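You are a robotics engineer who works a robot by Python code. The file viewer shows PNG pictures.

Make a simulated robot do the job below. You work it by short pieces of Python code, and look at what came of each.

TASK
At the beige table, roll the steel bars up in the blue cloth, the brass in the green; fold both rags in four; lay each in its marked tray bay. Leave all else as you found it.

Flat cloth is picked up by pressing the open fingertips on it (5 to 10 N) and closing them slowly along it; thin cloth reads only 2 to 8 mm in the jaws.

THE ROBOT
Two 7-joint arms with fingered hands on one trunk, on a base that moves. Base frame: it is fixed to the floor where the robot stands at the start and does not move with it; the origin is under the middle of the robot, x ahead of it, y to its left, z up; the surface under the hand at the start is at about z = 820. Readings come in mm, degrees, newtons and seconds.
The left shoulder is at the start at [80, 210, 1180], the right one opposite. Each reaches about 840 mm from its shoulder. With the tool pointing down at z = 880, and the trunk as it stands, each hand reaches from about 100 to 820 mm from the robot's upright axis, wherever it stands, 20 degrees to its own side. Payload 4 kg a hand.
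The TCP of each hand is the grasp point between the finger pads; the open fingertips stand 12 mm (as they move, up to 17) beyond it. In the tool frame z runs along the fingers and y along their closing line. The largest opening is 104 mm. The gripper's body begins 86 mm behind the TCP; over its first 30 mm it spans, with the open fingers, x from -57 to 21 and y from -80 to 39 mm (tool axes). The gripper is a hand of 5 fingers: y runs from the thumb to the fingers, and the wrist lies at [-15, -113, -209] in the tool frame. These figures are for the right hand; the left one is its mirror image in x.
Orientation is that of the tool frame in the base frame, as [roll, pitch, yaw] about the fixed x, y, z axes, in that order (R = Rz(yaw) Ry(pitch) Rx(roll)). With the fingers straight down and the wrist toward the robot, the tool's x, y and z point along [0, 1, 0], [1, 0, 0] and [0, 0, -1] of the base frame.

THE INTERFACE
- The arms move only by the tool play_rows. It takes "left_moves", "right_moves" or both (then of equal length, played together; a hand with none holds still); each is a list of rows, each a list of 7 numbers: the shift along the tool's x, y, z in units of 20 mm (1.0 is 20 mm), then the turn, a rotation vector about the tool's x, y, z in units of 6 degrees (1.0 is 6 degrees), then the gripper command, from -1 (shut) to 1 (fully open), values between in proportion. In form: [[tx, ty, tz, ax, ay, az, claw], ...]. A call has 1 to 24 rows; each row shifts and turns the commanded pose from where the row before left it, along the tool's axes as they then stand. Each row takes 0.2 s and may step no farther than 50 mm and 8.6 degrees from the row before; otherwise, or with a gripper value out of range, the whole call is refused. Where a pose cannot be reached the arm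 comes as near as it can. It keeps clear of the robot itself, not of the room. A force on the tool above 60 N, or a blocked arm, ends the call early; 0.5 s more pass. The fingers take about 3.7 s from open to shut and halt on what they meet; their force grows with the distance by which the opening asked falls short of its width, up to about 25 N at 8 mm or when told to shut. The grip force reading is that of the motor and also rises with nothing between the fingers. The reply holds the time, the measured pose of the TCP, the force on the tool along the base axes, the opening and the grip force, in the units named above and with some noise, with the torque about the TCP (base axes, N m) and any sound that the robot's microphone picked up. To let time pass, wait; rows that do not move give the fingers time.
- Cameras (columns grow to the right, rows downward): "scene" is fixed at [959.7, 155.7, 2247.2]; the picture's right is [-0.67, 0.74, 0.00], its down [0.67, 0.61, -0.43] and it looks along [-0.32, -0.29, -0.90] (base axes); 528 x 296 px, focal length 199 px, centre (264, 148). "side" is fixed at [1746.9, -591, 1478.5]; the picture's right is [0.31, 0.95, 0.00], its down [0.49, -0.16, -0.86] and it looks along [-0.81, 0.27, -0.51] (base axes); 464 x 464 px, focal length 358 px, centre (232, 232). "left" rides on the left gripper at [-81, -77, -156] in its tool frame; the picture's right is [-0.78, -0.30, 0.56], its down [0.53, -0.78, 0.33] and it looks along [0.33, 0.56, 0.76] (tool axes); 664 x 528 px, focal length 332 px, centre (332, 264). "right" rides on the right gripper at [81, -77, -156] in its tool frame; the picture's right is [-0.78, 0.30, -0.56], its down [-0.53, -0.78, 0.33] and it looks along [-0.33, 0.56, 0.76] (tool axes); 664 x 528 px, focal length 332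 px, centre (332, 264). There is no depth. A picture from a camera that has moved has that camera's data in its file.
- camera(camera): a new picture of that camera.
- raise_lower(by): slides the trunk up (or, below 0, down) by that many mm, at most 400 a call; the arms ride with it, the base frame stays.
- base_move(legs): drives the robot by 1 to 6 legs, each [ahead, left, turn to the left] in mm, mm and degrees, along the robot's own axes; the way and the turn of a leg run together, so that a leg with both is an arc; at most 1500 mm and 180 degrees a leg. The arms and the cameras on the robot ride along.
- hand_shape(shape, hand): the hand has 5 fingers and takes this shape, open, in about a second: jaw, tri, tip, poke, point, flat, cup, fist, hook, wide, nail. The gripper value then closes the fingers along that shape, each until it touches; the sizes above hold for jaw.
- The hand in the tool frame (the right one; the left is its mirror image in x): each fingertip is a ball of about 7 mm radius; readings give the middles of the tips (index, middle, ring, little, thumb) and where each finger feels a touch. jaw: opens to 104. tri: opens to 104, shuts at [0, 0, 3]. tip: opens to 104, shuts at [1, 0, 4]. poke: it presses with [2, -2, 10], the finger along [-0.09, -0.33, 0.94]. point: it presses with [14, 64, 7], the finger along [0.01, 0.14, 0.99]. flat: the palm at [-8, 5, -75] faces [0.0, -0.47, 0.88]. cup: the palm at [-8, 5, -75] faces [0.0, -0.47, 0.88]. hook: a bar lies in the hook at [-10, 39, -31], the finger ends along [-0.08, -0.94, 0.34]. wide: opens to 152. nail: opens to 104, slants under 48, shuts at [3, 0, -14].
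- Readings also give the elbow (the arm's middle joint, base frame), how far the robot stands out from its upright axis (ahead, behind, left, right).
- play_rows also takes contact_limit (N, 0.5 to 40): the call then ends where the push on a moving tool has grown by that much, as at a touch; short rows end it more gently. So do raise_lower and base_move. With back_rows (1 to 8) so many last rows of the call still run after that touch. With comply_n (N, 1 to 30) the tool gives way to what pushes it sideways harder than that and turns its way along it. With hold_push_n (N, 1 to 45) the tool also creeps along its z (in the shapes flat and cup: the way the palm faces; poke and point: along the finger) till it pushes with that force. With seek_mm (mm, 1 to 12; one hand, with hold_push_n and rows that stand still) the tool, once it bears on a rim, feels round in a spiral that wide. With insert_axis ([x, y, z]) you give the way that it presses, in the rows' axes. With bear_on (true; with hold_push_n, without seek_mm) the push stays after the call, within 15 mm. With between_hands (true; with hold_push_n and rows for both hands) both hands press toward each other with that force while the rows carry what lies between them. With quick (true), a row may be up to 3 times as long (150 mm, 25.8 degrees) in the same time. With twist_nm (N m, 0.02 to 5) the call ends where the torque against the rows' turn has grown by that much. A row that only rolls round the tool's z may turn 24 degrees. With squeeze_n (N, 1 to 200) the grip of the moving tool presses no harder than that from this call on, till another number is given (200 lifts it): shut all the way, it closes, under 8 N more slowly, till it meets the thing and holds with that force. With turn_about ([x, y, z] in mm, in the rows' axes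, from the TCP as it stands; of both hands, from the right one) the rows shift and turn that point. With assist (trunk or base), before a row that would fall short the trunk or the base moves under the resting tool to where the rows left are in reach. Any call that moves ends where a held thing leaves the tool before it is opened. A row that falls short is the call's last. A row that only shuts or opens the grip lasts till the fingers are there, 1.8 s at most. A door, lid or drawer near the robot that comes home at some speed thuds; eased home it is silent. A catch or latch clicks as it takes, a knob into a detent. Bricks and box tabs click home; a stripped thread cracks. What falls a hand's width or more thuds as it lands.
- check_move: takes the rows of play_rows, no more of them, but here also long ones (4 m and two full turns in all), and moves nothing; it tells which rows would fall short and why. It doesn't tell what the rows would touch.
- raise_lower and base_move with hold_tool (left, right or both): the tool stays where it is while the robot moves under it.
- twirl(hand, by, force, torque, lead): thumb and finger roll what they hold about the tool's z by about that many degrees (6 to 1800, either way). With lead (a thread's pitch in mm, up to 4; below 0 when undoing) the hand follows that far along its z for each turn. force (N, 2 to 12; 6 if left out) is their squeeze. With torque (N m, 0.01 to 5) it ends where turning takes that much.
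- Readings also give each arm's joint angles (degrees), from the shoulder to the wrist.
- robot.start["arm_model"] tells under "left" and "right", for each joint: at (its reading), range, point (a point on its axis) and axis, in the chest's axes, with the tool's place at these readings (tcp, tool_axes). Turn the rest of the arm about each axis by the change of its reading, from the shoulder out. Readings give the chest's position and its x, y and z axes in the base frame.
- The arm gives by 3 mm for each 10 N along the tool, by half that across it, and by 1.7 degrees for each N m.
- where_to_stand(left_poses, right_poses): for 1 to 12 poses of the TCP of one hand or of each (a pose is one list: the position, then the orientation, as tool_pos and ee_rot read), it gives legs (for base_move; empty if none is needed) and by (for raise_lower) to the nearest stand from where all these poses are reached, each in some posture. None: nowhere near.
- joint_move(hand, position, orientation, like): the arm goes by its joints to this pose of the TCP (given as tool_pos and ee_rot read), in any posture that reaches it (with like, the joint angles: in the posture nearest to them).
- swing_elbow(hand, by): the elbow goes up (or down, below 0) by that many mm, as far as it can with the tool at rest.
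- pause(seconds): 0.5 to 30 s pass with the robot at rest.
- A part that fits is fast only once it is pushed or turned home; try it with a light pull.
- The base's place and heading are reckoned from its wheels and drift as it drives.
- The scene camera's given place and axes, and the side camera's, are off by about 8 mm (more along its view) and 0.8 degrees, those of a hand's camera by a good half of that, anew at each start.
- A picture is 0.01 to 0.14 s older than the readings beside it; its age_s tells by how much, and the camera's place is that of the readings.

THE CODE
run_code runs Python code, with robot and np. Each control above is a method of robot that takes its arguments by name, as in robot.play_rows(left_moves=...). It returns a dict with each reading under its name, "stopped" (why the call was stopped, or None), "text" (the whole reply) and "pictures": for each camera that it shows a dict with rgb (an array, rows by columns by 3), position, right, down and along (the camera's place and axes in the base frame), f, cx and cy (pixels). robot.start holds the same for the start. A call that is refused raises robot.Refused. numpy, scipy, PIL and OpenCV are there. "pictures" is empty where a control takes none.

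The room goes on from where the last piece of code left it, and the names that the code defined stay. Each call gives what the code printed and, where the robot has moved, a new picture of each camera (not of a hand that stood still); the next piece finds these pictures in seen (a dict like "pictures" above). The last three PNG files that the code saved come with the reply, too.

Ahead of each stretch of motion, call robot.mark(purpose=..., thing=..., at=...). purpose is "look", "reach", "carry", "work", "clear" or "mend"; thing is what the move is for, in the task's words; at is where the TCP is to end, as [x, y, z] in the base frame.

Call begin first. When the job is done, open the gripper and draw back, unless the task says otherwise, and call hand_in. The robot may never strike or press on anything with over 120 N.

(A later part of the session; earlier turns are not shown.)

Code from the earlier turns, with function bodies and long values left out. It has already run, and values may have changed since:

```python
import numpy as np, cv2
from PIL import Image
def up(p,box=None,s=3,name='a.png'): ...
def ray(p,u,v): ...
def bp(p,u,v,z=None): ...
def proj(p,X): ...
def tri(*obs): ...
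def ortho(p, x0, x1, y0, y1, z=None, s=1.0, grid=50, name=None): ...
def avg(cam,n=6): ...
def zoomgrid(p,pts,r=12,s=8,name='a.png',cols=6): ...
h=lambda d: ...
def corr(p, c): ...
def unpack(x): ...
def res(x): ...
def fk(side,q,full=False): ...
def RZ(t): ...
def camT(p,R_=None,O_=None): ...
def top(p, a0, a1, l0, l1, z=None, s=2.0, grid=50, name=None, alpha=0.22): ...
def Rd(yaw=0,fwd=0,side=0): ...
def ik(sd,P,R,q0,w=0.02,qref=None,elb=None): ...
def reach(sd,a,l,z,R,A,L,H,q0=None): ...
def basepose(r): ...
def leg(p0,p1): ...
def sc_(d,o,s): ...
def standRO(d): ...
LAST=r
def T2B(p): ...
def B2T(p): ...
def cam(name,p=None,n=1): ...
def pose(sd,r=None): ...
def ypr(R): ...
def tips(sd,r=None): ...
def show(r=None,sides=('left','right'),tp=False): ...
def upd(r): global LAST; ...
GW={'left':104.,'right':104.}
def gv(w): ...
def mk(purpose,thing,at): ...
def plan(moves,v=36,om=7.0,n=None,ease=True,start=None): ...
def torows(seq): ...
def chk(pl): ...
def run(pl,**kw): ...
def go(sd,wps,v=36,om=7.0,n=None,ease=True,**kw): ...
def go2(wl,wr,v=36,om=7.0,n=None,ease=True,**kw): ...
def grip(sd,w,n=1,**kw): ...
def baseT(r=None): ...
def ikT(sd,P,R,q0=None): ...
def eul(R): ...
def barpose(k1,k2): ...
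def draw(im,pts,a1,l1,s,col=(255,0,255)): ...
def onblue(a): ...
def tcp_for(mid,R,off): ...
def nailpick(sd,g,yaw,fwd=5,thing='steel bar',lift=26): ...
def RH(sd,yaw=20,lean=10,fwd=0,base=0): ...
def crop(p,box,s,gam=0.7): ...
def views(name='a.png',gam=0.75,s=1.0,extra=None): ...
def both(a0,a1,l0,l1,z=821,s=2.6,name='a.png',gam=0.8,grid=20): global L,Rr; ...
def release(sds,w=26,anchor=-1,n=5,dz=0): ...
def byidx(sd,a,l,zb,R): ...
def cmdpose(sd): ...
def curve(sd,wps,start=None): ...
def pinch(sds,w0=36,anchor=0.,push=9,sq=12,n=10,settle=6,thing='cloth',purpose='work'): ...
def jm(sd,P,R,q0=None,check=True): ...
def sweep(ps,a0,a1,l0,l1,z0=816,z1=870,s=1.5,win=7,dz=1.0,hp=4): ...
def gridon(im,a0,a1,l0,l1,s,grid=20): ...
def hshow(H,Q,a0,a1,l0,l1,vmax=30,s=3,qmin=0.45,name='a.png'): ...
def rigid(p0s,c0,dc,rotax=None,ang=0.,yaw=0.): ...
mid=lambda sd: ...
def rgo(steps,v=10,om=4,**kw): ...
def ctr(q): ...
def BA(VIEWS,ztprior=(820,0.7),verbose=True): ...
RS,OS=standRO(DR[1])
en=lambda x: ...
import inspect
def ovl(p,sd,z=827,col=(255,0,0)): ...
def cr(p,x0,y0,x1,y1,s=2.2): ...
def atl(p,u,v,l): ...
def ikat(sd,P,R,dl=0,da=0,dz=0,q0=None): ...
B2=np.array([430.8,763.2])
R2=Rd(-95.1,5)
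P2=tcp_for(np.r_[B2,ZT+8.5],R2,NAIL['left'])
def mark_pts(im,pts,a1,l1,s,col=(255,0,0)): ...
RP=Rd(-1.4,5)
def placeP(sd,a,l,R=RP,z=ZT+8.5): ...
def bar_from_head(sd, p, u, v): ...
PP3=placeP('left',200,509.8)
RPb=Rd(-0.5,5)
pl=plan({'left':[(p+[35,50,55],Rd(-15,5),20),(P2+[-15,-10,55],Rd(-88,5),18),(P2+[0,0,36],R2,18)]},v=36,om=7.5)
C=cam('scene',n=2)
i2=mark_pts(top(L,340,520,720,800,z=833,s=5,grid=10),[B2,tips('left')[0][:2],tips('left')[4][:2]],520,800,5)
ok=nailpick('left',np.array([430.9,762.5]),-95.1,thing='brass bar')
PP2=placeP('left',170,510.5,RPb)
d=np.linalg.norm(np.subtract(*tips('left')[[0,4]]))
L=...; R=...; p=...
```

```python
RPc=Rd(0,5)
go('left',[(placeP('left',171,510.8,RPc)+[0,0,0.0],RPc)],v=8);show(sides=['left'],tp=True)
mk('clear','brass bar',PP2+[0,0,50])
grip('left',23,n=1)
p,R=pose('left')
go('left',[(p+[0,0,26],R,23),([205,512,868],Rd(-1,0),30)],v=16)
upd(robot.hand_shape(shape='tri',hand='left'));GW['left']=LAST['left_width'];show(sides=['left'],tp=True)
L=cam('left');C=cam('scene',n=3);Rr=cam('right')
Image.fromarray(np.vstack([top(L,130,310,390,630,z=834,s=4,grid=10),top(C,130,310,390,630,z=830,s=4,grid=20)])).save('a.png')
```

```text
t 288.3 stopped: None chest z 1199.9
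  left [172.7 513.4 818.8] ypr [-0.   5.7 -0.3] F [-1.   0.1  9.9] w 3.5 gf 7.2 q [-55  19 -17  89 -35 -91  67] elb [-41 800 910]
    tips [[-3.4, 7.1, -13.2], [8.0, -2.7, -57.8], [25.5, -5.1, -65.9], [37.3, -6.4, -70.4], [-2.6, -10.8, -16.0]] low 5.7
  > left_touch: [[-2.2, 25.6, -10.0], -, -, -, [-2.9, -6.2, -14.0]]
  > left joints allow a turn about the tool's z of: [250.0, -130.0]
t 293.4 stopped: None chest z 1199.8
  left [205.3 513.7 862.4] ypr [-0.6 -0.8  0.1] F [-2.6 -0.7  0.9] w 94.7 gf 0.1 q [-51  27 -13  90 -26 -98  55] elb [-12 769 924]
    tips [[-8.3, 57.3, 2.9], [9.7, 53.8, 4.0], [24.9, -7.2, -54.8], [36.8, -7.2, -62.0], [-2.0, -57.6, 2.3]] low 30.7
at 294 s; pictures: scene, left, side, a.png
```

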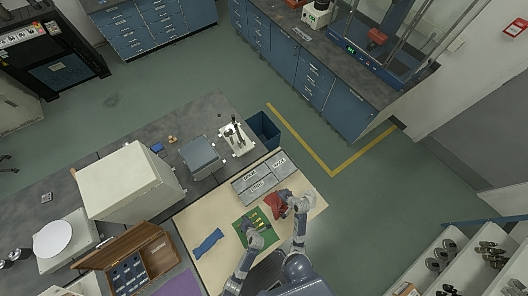

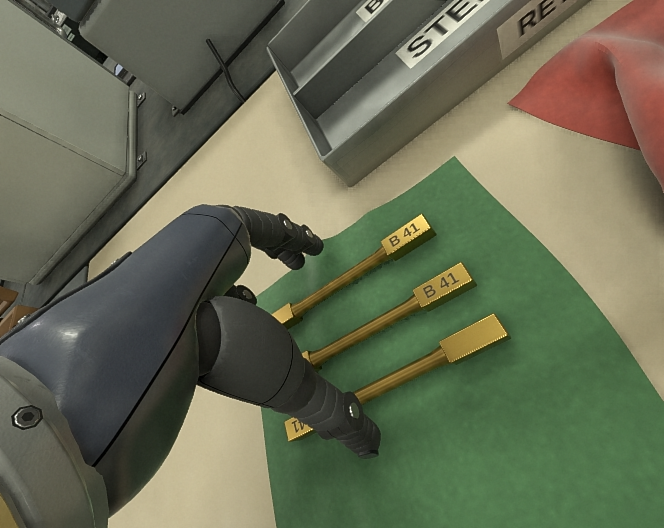

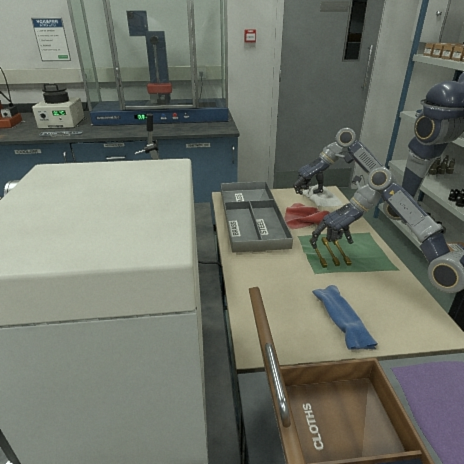

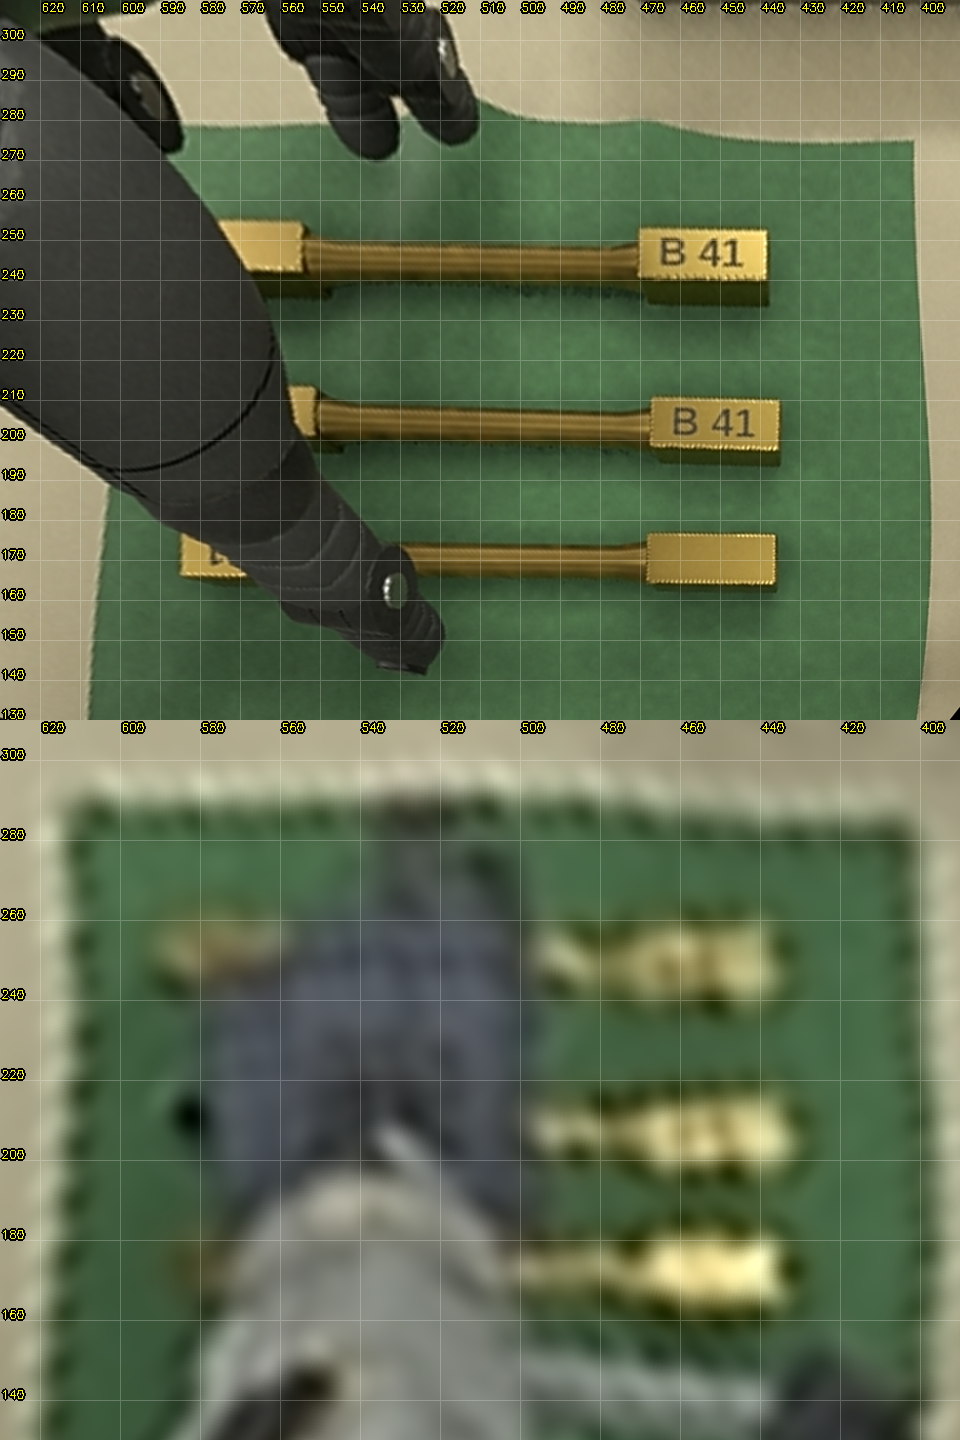

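```python
Rg=Rd(-1.4,0);mk('work','brass bars',[202,510.5,834])
go('left',[([209,510.5,848],Rg,97),([209,510.5,834.3],Rg,97)],v=12);show(sides=['left'],tp=True)
pl={'left':[(np.array([209,510.5,834.3]),Rg,97)]+[(np.array([209-7*k/12,510.5,834.3]),Rg,97-(97-29)*k/12) for k in range(1,13)]+[(np.array([202,510.5,834.3]),Rg,29)]*2}
run(pl,squeeze_n=8);show(sides=['left'],tp=True)
L=cam('left');top(L,130,310,390,630,z=834,s=4,grid=10,name='a.png');
```

```text
t 295.1 stopped: None chest z 1199.8
  left [209.2 510.9 833.9] ypr [-1.4  0.1  0.2] F [ 0.  -1.6  1.6] w 95.0 gf 0.1 q [-50  25 -13  86 -27 -92  57] elb [-18 779 919]
    tips [[-8.6, 55.4, 4.2], [8.7, 55.4, 3.5], [24.9, -7.2, -54.8], [36.8, -7.2, -62.0], [-0.2, -55.7, 3.3]] low 2.8
  > left joints allow a turn about the tool's z of: [220.0, -120.0]
t 300.5 stopped: None chest z 1199.8
  left [202.1 510.7 835.4] ypr [-1.4  0.2  0.1] F [-0.  -0.8  2.7] w 31.4 gf 4.9 q [-51  24 -14  88 -27 -93  58] elb [-20 781 919]
    tips [[-9.9, 24.4, 4.1], [8.9, 25.1, 4.0], [24.8, -6.0, -61.8], [37.5, -6.9, -68.2], [-0.7, -20.2, 2.3]] low 4.4
  > left_mean force: [-0.57, 0.21, 2.67]
  > left_touch: [[-9.2, 18.6, 7.2], [9.3, 20.0, 5.8], -, -, [-0.3, -15.2, 6.8]]
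  > right_mean force: [-1.72, -1.98, 0.71]
  > left joints allow a turn about the tool's z of: [230.0, -130.0]
at 301 s; pictures: scene, left, side, a.png
```

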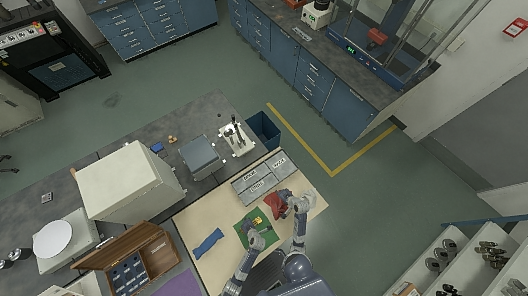

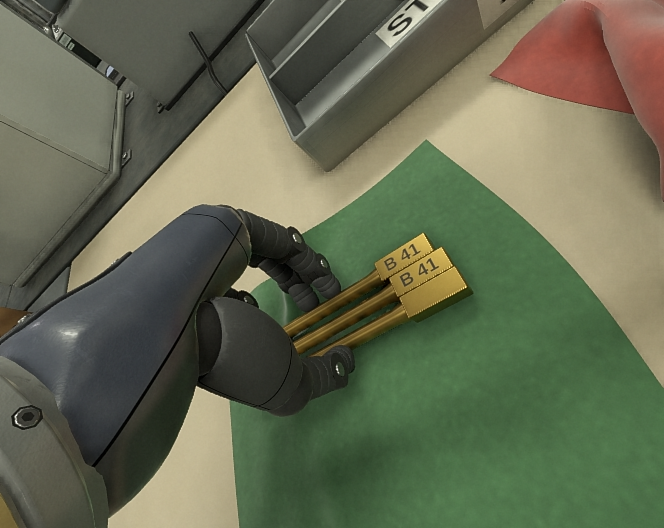

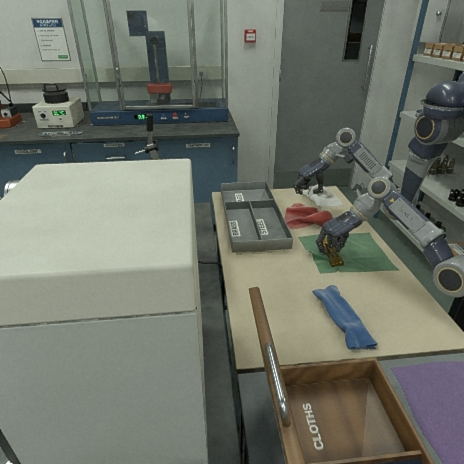

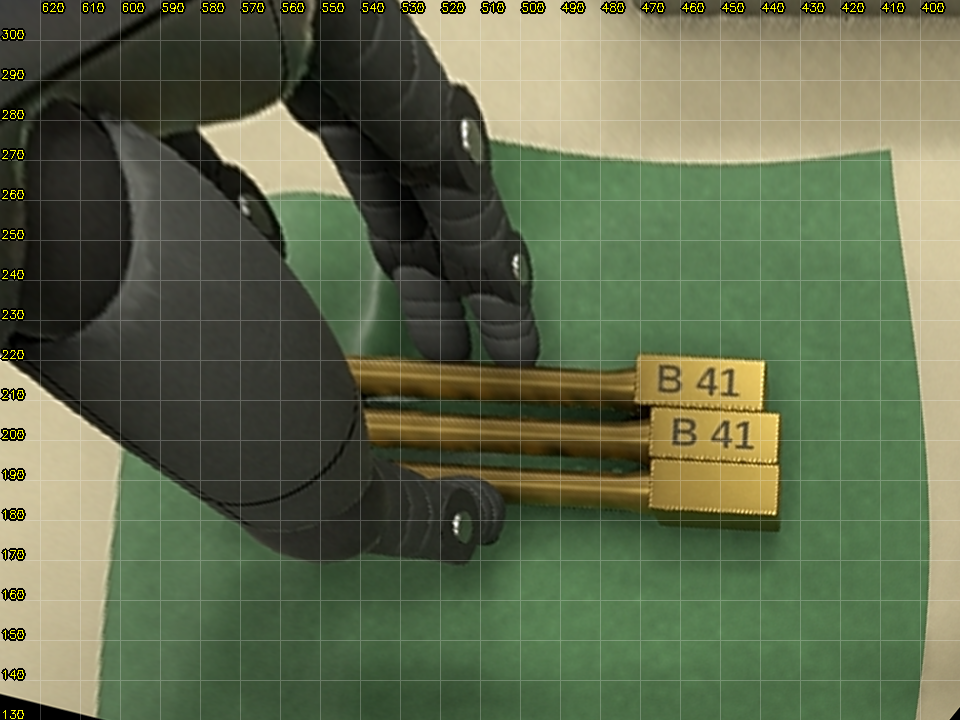

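```python
mk('clear','brass bars',[235,580,900])
GW['left']=31;grip('left',48,n=1,squeeze_n=12)
p,R=pose('left')
go('left',[(p+[0,0,25],R,48),([235,580,900],RH('left',22,0,base=-2),48)],v=26)
L0=cam('left',n=2);R0_=cam('right',n=2)
lg=leg(baseT(),[-190,512,0]);print(lg)
mk('reach','green cloth',[255,585,880])
upd(robot.base_move(legs=[lg],hold_tool='both'));show();print(baseT())
L=cam('left',n=2);Rr=cam('right',n=2)
Image.fromarray(np.vstack([np.hstack([top(X,140,340,380,640,z=821,s=2.5,grid=20) for X in(L0,L)]),np.hstack([top(X,140,340,200,460,z=821,s=2.5,grid=20) for X in(R0_,Rr)])])).save('a.png')
```

```text
[-18.3, -143.5, 1.06]
t 307.2 stopped: None chest z 1199.8
  left [233.9 579.  899.9] ypr [-24.2  -0.2   0.3] F [-0.7 -1.9  1.6] w 47.7 gf 0.0 q [-19  12   2 118   3 -93  -5] elb [-72 702 902]
  right [213.2 253.1 904.3] ypr [ 4.7  2.9 -0.1] F [0.8 0.3 0. ] w 40.0 gf 0.1 q [ 60   4 -43 127  16 -92 -15] elb [-120  284  900]
[-1.92956442e+02  5.05524675e+02  3.35321375e-01]
at 307 s; pictures: scene, left, side, a.png
```

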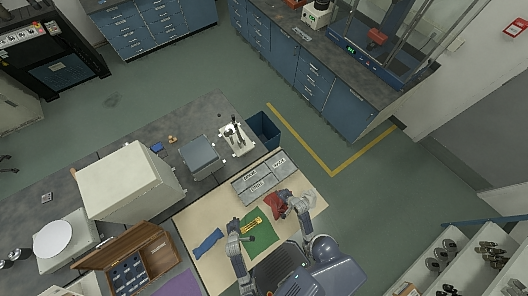

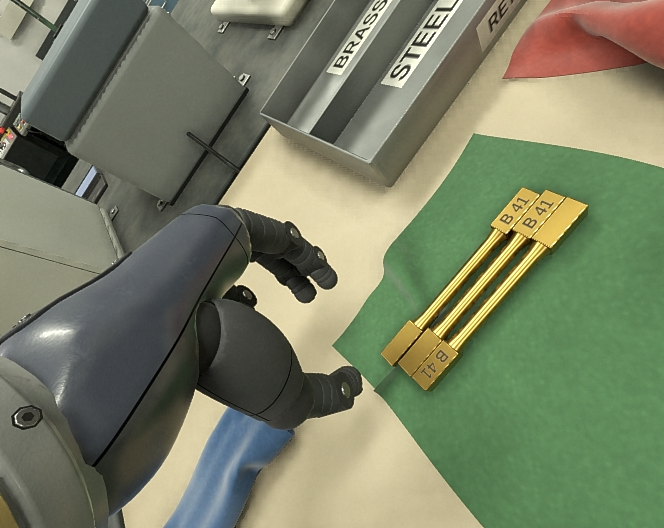

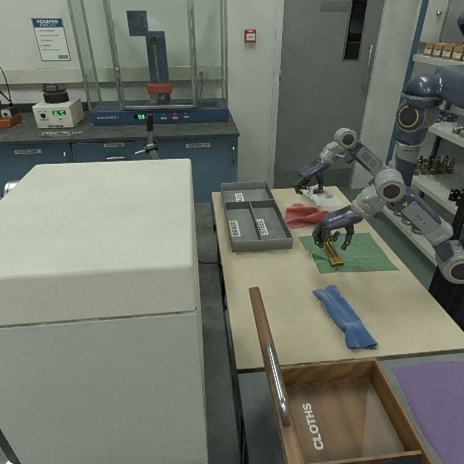

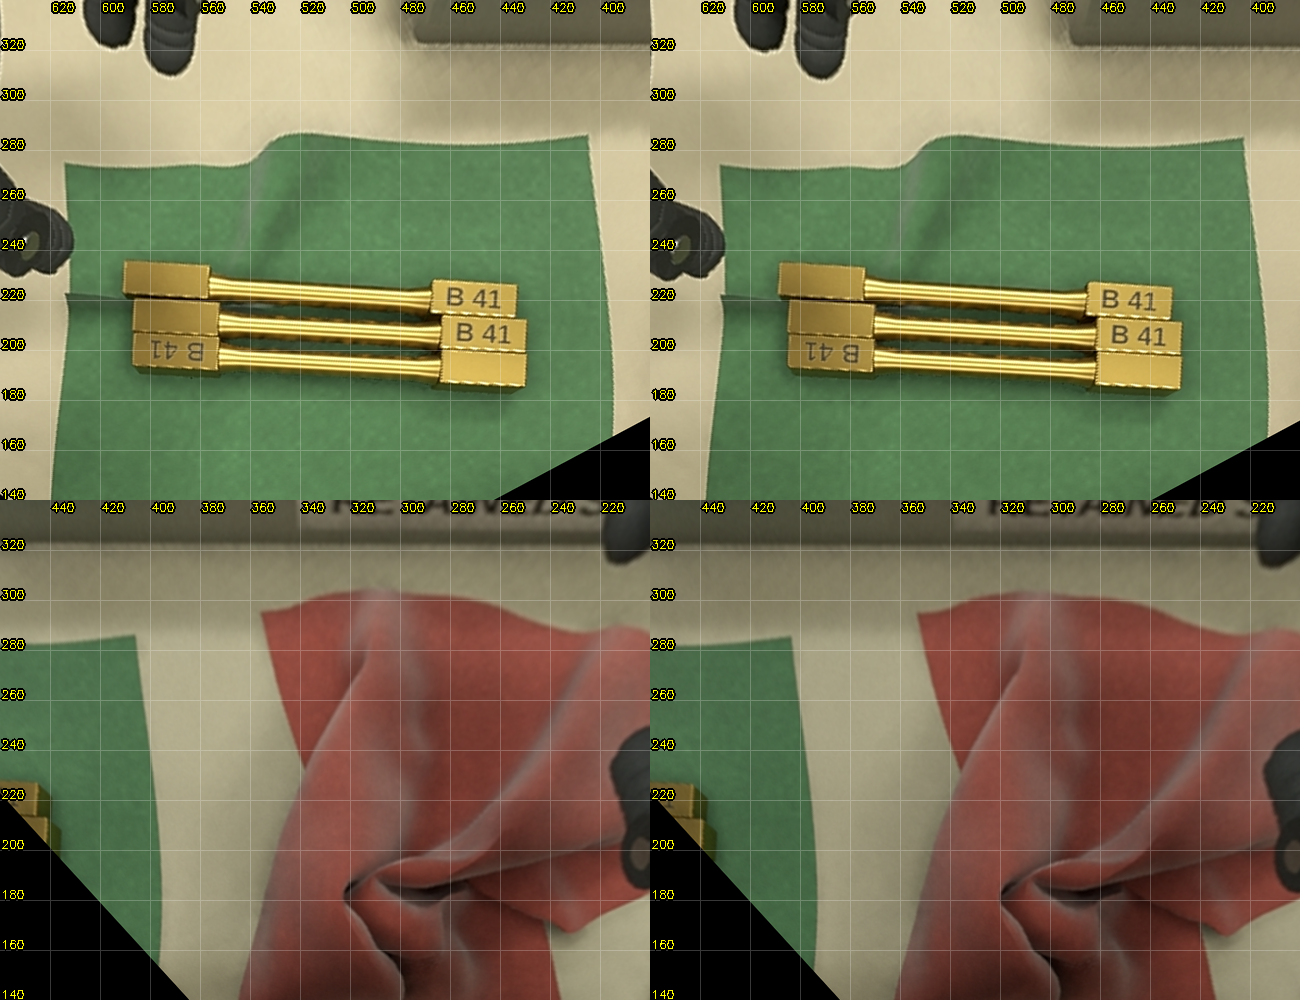

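```python
def regshift(p0,p1,box,z=821,s=3):
    g=lambda p:cv2.GaussianBlur(top(p,*box,z=z,s=s,grid=0).astype(np.float32).mean(2),(0,0),1.5)
    a,b=g(p0),g(p1);W=np.eye(2,3,dtype=np.float32)
    cc,W=cv2.findTransformECC(a,b,W,cv2.MOTION_TRANSLATION,(3,100,1e-6))
    return np.array([W[1,2],W[0,2]])/s,cc   # add to the new readings (a,l)
s1=regshift(L0,L,(200,330,390,560));s2=regshift(R0_,Rr,(230,330,300,420));print(s1,s2)
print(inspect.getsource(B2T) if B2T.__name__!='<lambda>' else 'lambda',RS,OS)
for dz in(0,60,100):
    print('dz',dz)
    for sd,P,R in[('left',(247,590,832),RH('left',30,0)),('right',(253,430,832),RH('right',30,0)),('left',(58,585,832),RH('left',30,0)),('right',(55,440,832),RH('right',30,0)),('left',(140,585,930),RH('left',30,0)),('right',(140,440,930),RH('right',30,0))]:
        print('  ',sd,P,ikat(sd,P,R,dz=dz,q0=np.array(LAST['left_joint angles'])))
```

```text
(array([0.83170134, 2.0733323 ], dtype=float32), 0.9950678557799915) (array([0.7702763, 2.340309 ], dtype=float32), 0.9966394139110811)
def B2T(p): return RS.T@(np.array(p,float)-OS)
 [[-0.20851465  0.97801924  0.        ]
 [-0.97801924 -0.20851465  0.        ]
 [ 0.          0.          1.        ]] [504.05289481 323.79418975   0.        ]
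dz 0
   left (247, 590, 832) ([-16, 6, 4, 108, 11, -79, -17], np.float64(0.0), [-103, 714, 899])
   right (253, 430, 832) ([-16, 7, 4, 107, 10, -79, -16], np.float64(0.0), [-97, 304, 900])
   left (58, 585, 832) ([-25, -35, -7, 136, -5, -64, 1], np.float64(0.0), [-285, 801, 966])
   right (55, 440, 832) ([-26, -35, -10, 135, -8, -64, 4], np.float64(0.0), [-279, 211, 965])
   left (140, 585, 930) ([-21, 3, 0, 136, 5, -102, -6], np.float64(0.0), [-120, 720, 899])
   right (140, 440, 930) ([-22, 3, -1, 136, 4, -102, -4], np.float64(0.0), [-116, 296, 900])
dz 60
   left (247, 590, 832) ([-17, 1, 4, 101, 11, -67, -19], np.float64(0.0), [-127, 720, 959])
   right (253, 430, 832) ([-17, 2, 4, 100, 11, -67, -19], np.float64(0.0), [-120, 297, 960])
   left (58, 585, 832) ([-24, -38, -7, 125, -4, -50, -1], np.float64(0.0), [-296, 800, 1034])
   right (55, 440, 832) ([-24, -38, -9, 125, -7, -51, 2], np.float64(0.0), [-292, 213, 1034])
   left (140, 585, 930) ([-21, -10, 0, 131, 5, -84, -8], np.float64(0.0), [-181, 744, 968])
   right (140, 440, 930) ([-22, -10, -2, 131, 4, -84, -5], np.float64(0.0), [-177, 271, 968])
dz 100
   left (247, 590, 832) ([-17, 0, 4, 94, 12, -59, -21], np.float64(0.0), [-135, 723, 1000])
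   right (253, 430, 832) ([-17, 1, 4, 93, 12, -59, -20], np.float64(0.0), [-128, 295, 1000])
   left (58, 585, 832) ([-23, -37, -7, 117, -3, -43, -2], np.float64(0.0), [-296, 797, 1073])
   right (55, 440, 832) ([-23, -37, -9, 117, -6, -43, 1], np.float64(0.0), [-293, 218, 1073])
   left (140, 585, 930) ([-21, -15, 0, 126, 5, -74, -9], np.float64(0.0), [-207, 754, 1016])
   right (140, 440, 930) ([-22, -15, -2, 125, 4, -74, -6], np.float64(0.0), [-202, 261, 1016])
at 307 s; pictures: none, as the robot has not moved
```

```python
OS=OS-RS@np.array([0.8,2.2,0])
mk('reach','green cloth',[248,592,832])
upd(robot.hand_shape(shape='tip',hand='right'));upd(robot.hand_shape(shape='tip',hand='left'))
GW['left']=LAST['left_width'];GW['right']=LAST['right_width']
RPn={'left':RH('left',30,0,base=-2),'right':RH('right',30,0,base=-2)}
def at_idx(sd,a,l,w,R=None,z=832.):
    R=RPn[sd] if R is None else R
    P=np.array([a,l,0.])-R[:,1]*(w/2+7);P[2]=z;return P
PF={'left':at_idx('left',269,579,34),'right':at_idx('right',277,443,36)};print(PF)
pl=plan({'left':[(PF['left']+[0,0,52],RPn['left'],45),(PF['left']+[0,0,28],RPn['left'],34)],'right':[(PF['right']+[-8,-25,58],RPn['right'],45),(PF['right']+[0,0,28],RPn['right'],36)]},v=22,om=4,n=14)
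run(pl);show(tp=True)
both(150,330,370,650,z=822,s=2.6)
for sd in PF: print(sd,tips(sd)[[0,4]].round(1))
```

```text
{'left': array([248.64684569, 591.71806234, 832.        ]), 'right': array([254.92631018, 431.26321093, 832.        ])}
t 313.2 stopped: None chest z 1200.0
  left [248.9 591.6 860. ] ypr [-31.8  -0.    0.1] F [ 1.3 -0.7  1.2] w 33.3 gf 0.1 q [-15   9   4 111  12 -85 -18] elb [-86 711 901]
    tips [[-0.5, 22.9, 3.1], [9.3, -4.6, -47.3], [24.6, -6.9, -55.5], [35.8, -8.4, -62.4], [0.1, -25.3, 2.9]] low 29.9
  right [254.7 431.3 860. ] ypr [27.8 -0.1 -0.1] F [ 2.  -0.6  1.2] w 36.5 gf 0.0 q [ 36  16 -57 111  15 -82   0] elb [-62 243 909]
    tips [[-0.3, 25.0, 4.5], [-8.8, -3.9, -47.3], [-25.1, -7.4, -55.4], [-35.3, -9.5, -62.4], [-0.7, -26.5, 2.5]] low 28.5
  > left joints allow a turn about the tool's z of: [200.0, -210.0]
  > right joints allow a turn about the tool's z of: [70.0, -200.0]
left [[268.2 579.2 856.9]
 [227.5 605.1 857.1]]
right [[276.9 442.7 855.5]
 [231.6 418.3 857.5]]
at 313 s; pictures: scene, right, left, side, a.png
```

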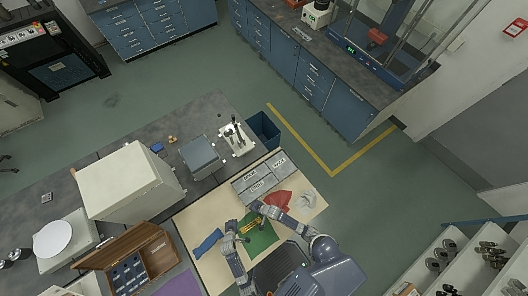

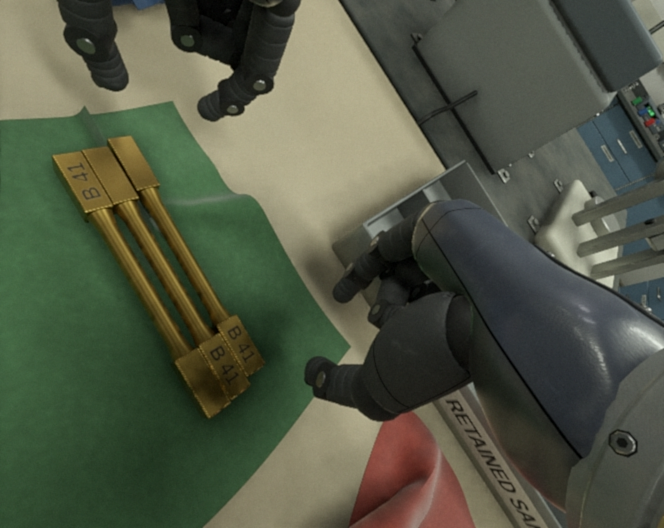

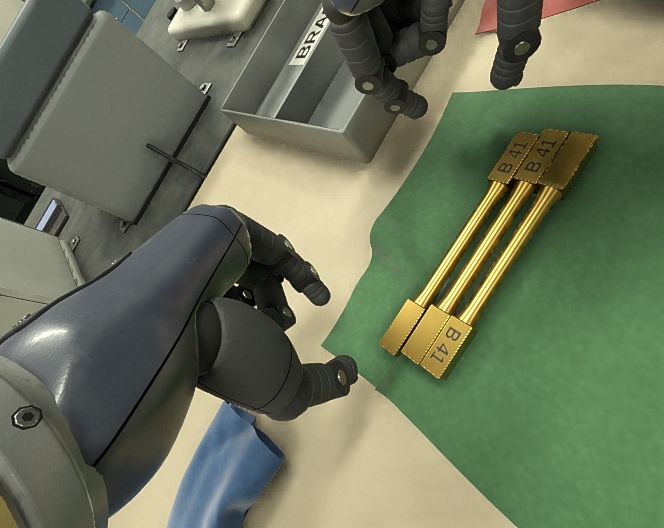

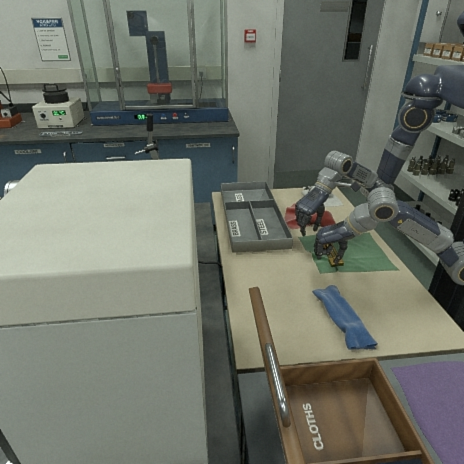

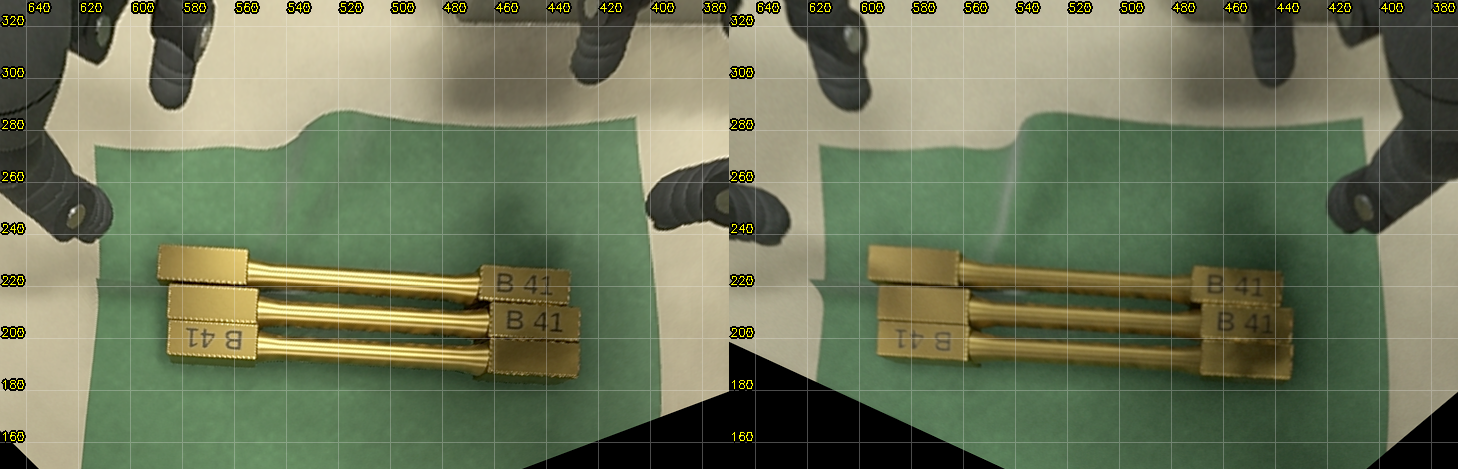

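```python
def pinch2(w0,d,push=9,sq=12,n=10,settle=6,thing='cloth',purpose='reach'):
    sds=list(w0);mk(purpose,thing,pose(sds[0])[0]+d[sds[0]]);rows={}
    for sd in sds:
        R=pose(sd)[1];t=R.T@np.array(d[sd],float)/n/20
        rw=[[0,0,0,0,0,0,gv(w0[sd])]]*settle
        for k in range(1,n+1): rw.append([float(t[0]),float(t[1]),float(t[2]),0,0,0,gv(w0[sd]*(1-k/n))])
        rw+=[[0,0,0,0,0,0,-1]]*2;rows[sd+'_moves']=rw
    upd(robot.play_rows(**rows,hold_push_n=push,squeeze_n=sq))
    for sd in sds: GW[sd]=0
    show(sides=sds,tp=True)
    for sd in sds: print(sd,tips(sd)[[0,4]].round(1),'gap',gap(sd))
def gap(sd): return round(float(np.linalg.norm(np.subtract(*tips(sd)[[0,4]]))),1)
PF['left']=PF['left']+[0,-1.5,0]
go2([(PF['left'],RPn['left'],34)],[(PF['right'],RPn['right'],36)],v=12)
pinch2({'left':34,'right':36},{'left':-0.75*17*RPn['left'][:,1]+[0,-3,0],'right':-0.8*18*RPn['right'][:,1]+[0,6,0]},thing='green cloth')
both(150,330,370,650,z=826,s=2.6)
```

```text
t 318.4 stopped: None chest z 1200.0
  left [238.2 592.6 831.2] ypr [-32.2   0.3   0.1] F [1.7 0.7 8. ] w 8.6 gf 11.7 q [-15   4   4 110  12 -79 -19] elb [-112  718  899]
    tips [[-2.0, 6.4, 2.5], [7.9, -1.8, -58.6], [25.1, -4.3, -65.2], [36.9, -5.1, -70.9], [-1.7, -7.6, 2.8]] low 1.4
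  right [243.3 430.8 830.5] ypr [28.1  0.5  0. ] F [ 2.3 -0.1  8. ] w 10.6 gf 11.7 q [ 40   7 -58 110  12 -76  -8] elb [-103  270  901]
    tips [[0.9, 6.7, 2.3], [-7.8, -1.5, -58.9], [-25.5, -4.4, -65.3], [-36.9, -4.8, -70.9], [1.2, -6.9, 1.3]] low 1.3
  > left_mean force: [-1.1, -2.61, 8.79]
  > left_touch: [[-4.9, 6.3, 11.5], -, -, -, [-3.6, -9.6, 11.0]]
  > right_mean force: [-0.68, -2.93, 9.61]
  > right_touch: [[4.6, 7.6, 10.6], -, -, -, [4.3, -8.7, 9.9]]
  > left joints allow a turn about the tool's z of: [200.0, -220.0]
  > right joints allow a turn about the tool's z of: [80.0, -200.0]
left [[242.6 587.5 828.7]
 [230.9 595.2 828.4]] gap 14.0
right [[248.8 434.8 828.3]
 [236.7 428.7 829.1]] gap 13.6
at 318 s; pictures: scene, right, left, side, a.png
```

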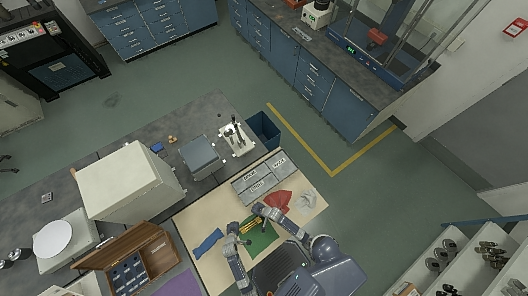

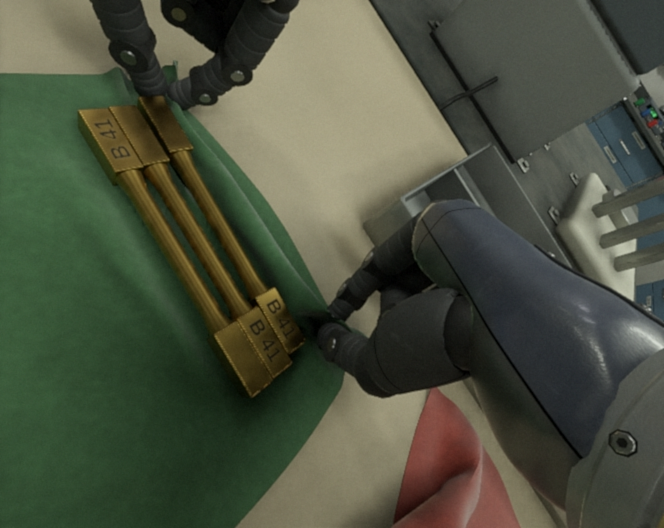

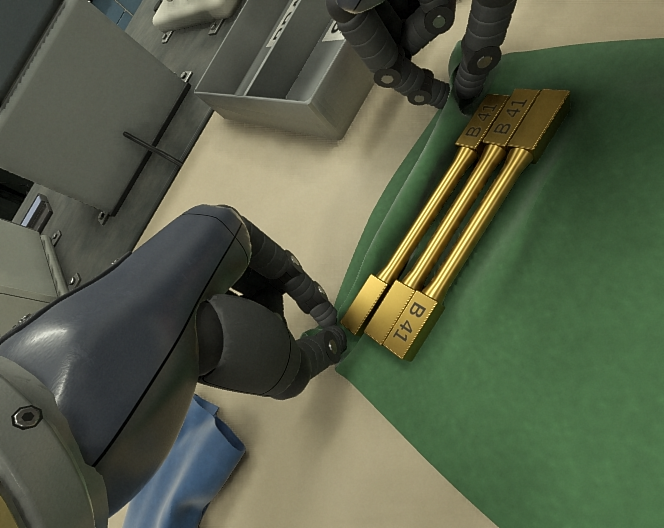

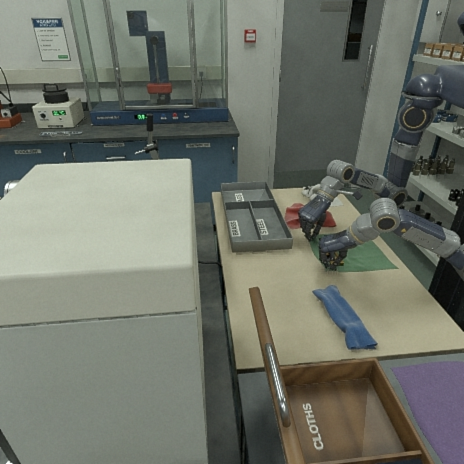

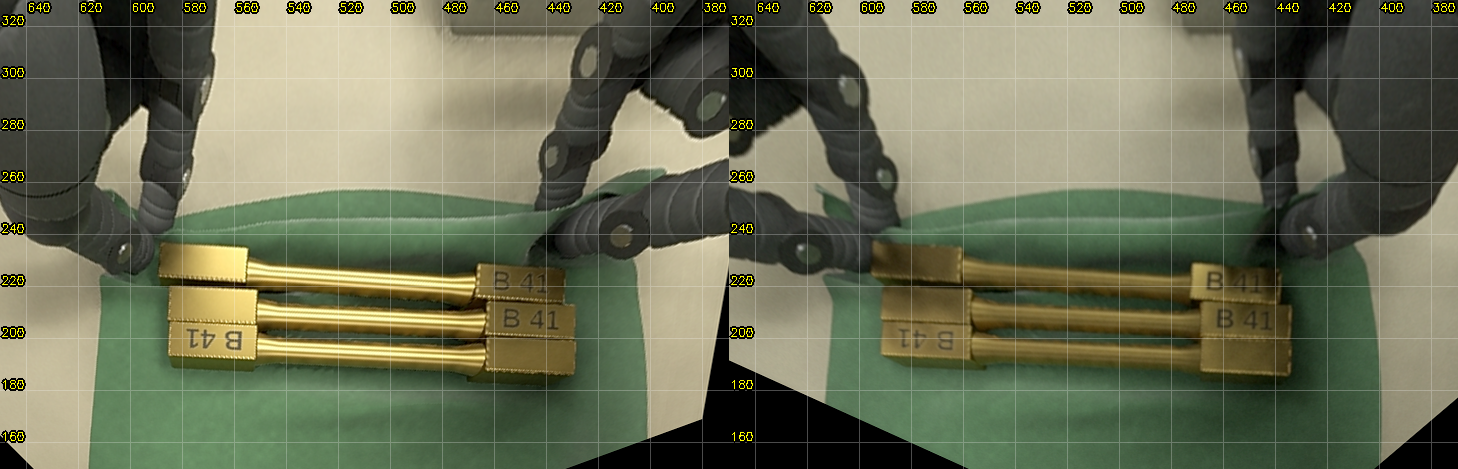

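```python
pl_,Rl=pose('left');pr_,Rr_=pose('right')
mk('work','green cloth',[190,590,850])
go2([(pl_+[5,0,3],RPn['left']),(pl_+[19,0,8],RPn['left'])],[(pr_+[2,0,3],RPn['right']),(pr_+[8,0,8],RPn['right'])],v=7)
show(tp=True);print(gap('left'),gap('right'))
both(150,330,370,650,z=834,s=2.6)
```

```text
t 319.6 stopped: None chest z 1200.0
  left [256.2 593.1 838. ] ypr [-32.3  -0.1   0. ] F [-1.5 -0.4  0.2] w 8.6 gf 11.9 q [-15   8   4 108  12 -81 -20] elb [-92 713 900]
    tips [[-2.0, 6.4, 2.5], [7.9, -1.8, -58.6], [25.1, -4.3, -65.2], [36.9, -5.1, -70.9], [-1.7, -7.6, 2.8]] low 8.2
  right [250.6 430.3 837.8] ypr [28.2 -0.2 -0.1] F [ 1.3 -0.9  0. ] w 10.6 gf 12.3 q [ 38  11 -57 109  13 -78  -5] elb [-85 258 904]
    tips [[0.9, 6.7, 2.3], [-7.8, -1.5, -58.9], [-25.5, -4.4, -65.3], [-36.9, -4.8, -70.9], [1.2, -6.9, 1.3]] low 8.5
  > left joints allow a turn about the tool's z of: [190.0, -210.0]
  > right joints allow a turn about the tool's z of: [80.0, -200.0]
14.0 13.6
at 320 s; pictures: scene, right, left, side, a.png
```

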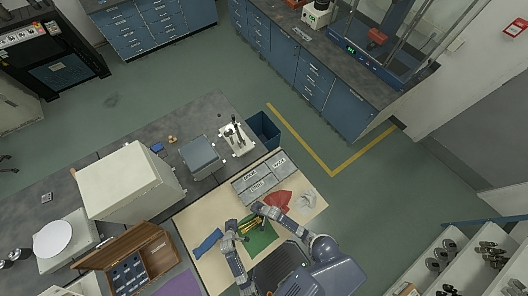

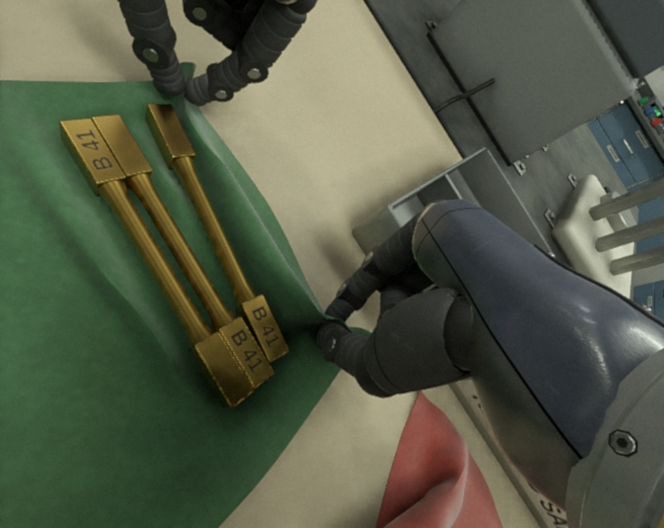

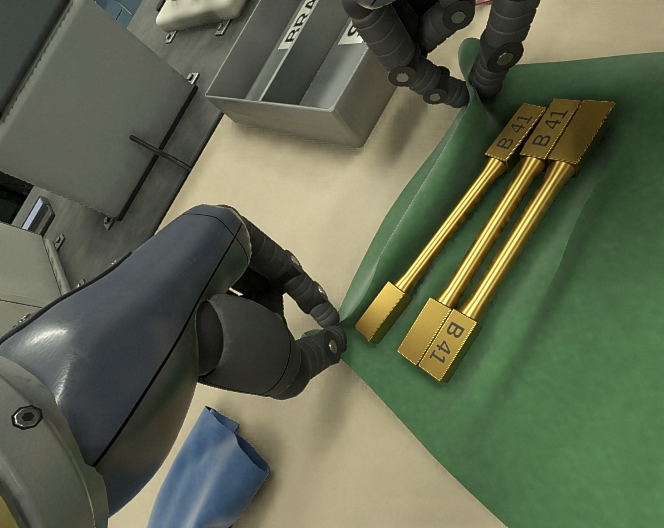

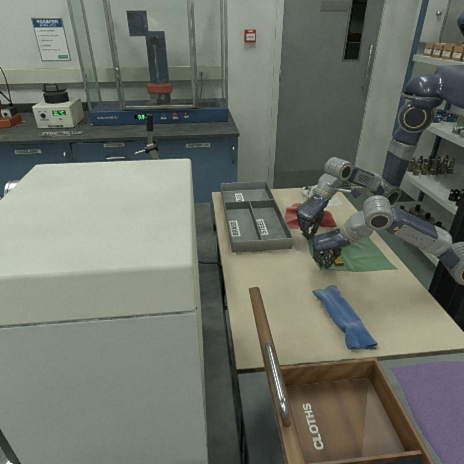

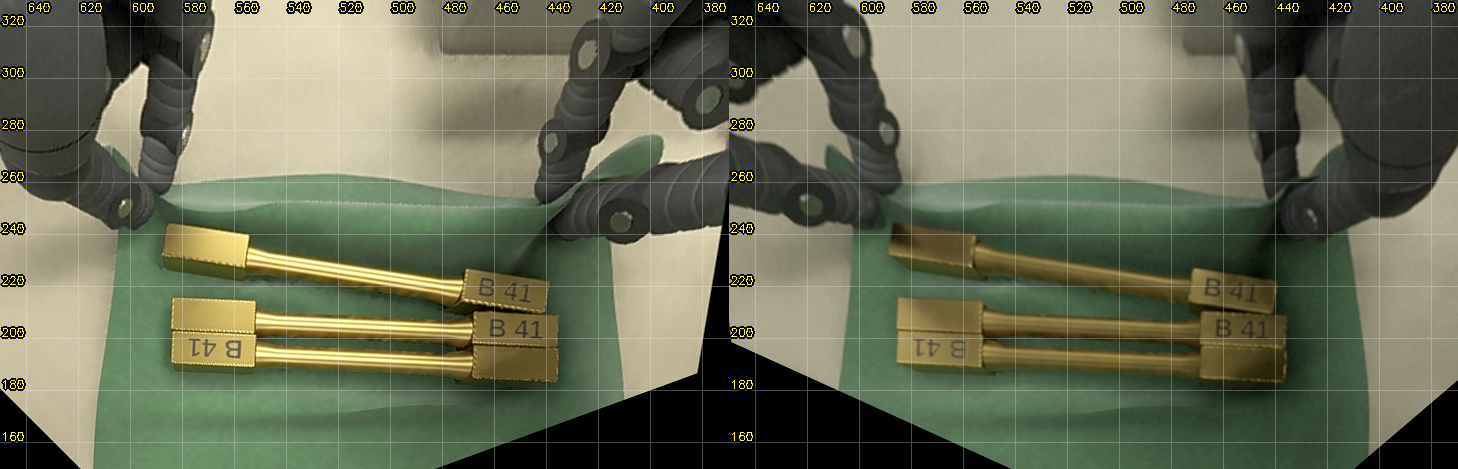

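```python
go2([([249,592,843],RPn['left']),([236,592,848],RPn['left']),([218,592,850],RPn['left']),([204,592,849],RPn['left'])],
    [([243,430.5,843],RPn['right']),([231,430.5,848],RPn['right']),([214,430.5,850],RPn['right']),([200,430.5,849],RPn['right'])],v=7)
show(tp=True);print(gap('left'),gap('right'))
both(130,310,370,650,z=834,s=2.6)
```

```text
t 321.9 stopped: None chest z 1200.0
  left [204.7 591.4 849.3] ypr [-31.7  -0.   -0. ] F [ 2.1 -1.   0.9] w 8.3 gf 12.3 q [-16   0   2 118  11 -82 -16] elb [-133  724  900]
    tips [[-2.0, 6.4, 2.5], [7.9, -1.8, -58.6], [25.1, -4.3, -65.2], [36.9, -5.1, -70.9], [-1.7, -7.6, 2.8]] low 19.5
  right [200.  431.1 849. ] ypr [27.6 -0.2 -0.1] F [ 0.9 -0.5 -0.9] w 10.6 gf 12.2 q [ 41  -3 -56 120   5 -82 -12] elb [-144  306  901]
    tips [[0.9, 6.7, 2.3], [-7.8, -1.5, -58.9], [-25.5, -4.4, -65.3], [-36.9, -4.8, -70.9], [1.2, -6.9, 1.3]] low 19.7
  > left joints allow a turn about the tool's z of: [210.0, -80.0]
  > right joints allow a turn about the tool's z of: [70.0, -220.0]
14.0 13.6
at 322 s; pictures: scene, right, left, side, a.png
```

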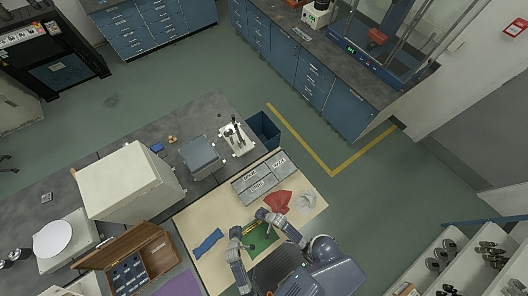

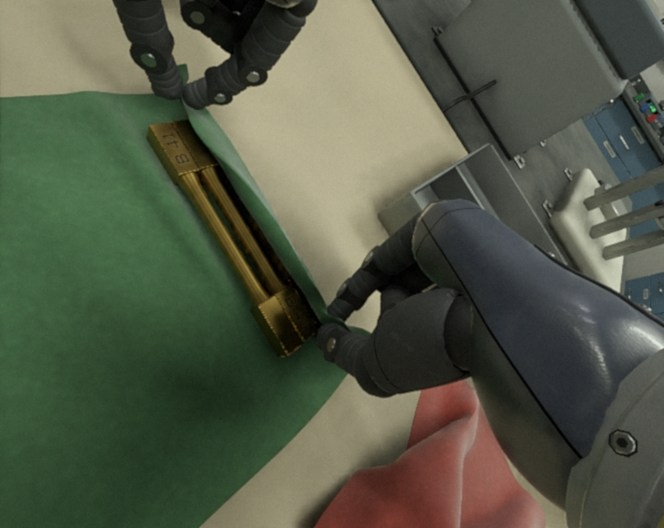

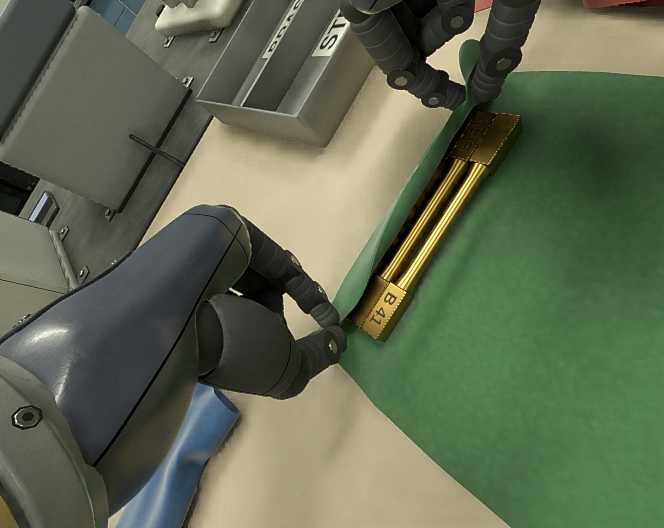

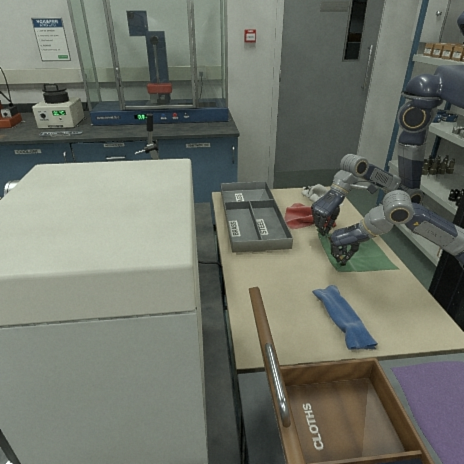

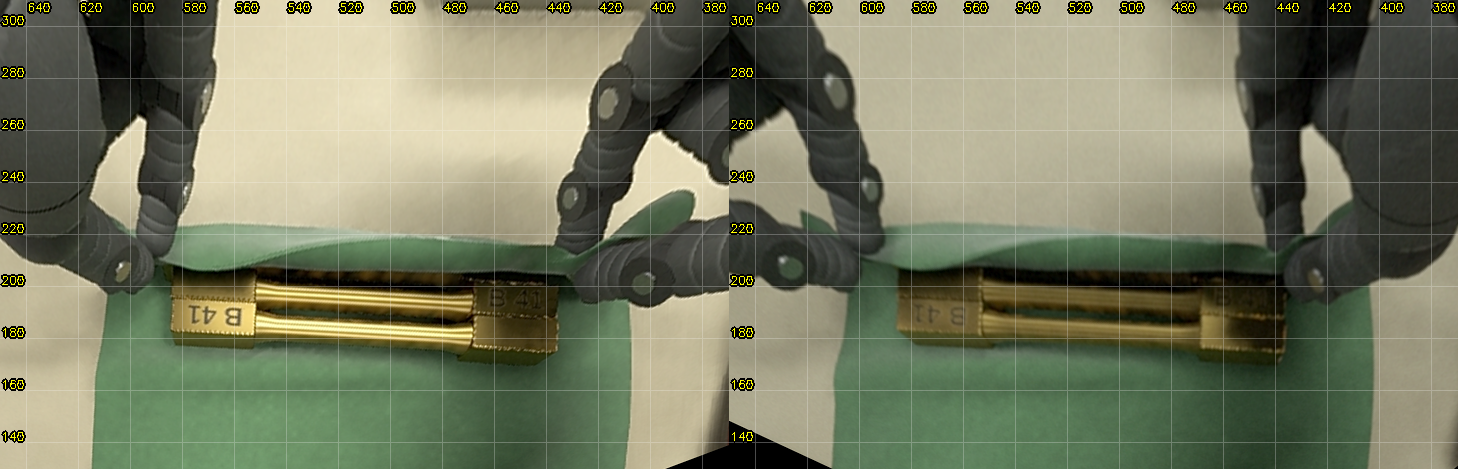

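```python
go2([([190,591.5,848],RPn['left'])],[([187,431,848],RPn['right'])],v=7)
mk('clear','green cloth',[160,592,880])
release(['left','right'],w=28,anchor=-1,n=4,dz=2)
pl_=pose('left')[0];pr_=pose('right')[0]
go2([(pl_+[-10,2,14],RPn['left'],34),(pl_+[-30,3,32],RPn['left'],44)],[(pr_+[-10,-2,14],RPn['right'],34),(pr_+[-30,-3,32],RPn['right'],44)],v=12)
show()
both(20,280,370,650,z=830,s=2.6)
```

```text
t 325.7 stopped: None chest z 1200.0
  left [151.5 600.5 882.4] ypr [-32.2  -0.   -0. ] F [2.3 0.5 2.5] w 41.6 gf 0.0 q [-17  -7   2 131  10 -89 -14] elb [-165  734  904]
  right [148.3 423.1 882. ] ypr [27.6 -0.3 -0.1] F [ 1.2 -0.   0.8] w 41.6 gf 0.1 q [ 39 -14 -52 132   0 -88 -18] elb [-185  339  911]
  > left joints allow a turn about the tool's z of: [50.0, -70.0]
  > right joints allow a turn about the tool's z of: [60.0, -240.0]
at 326 s; pictures: scene, right, left, side, a.png
```

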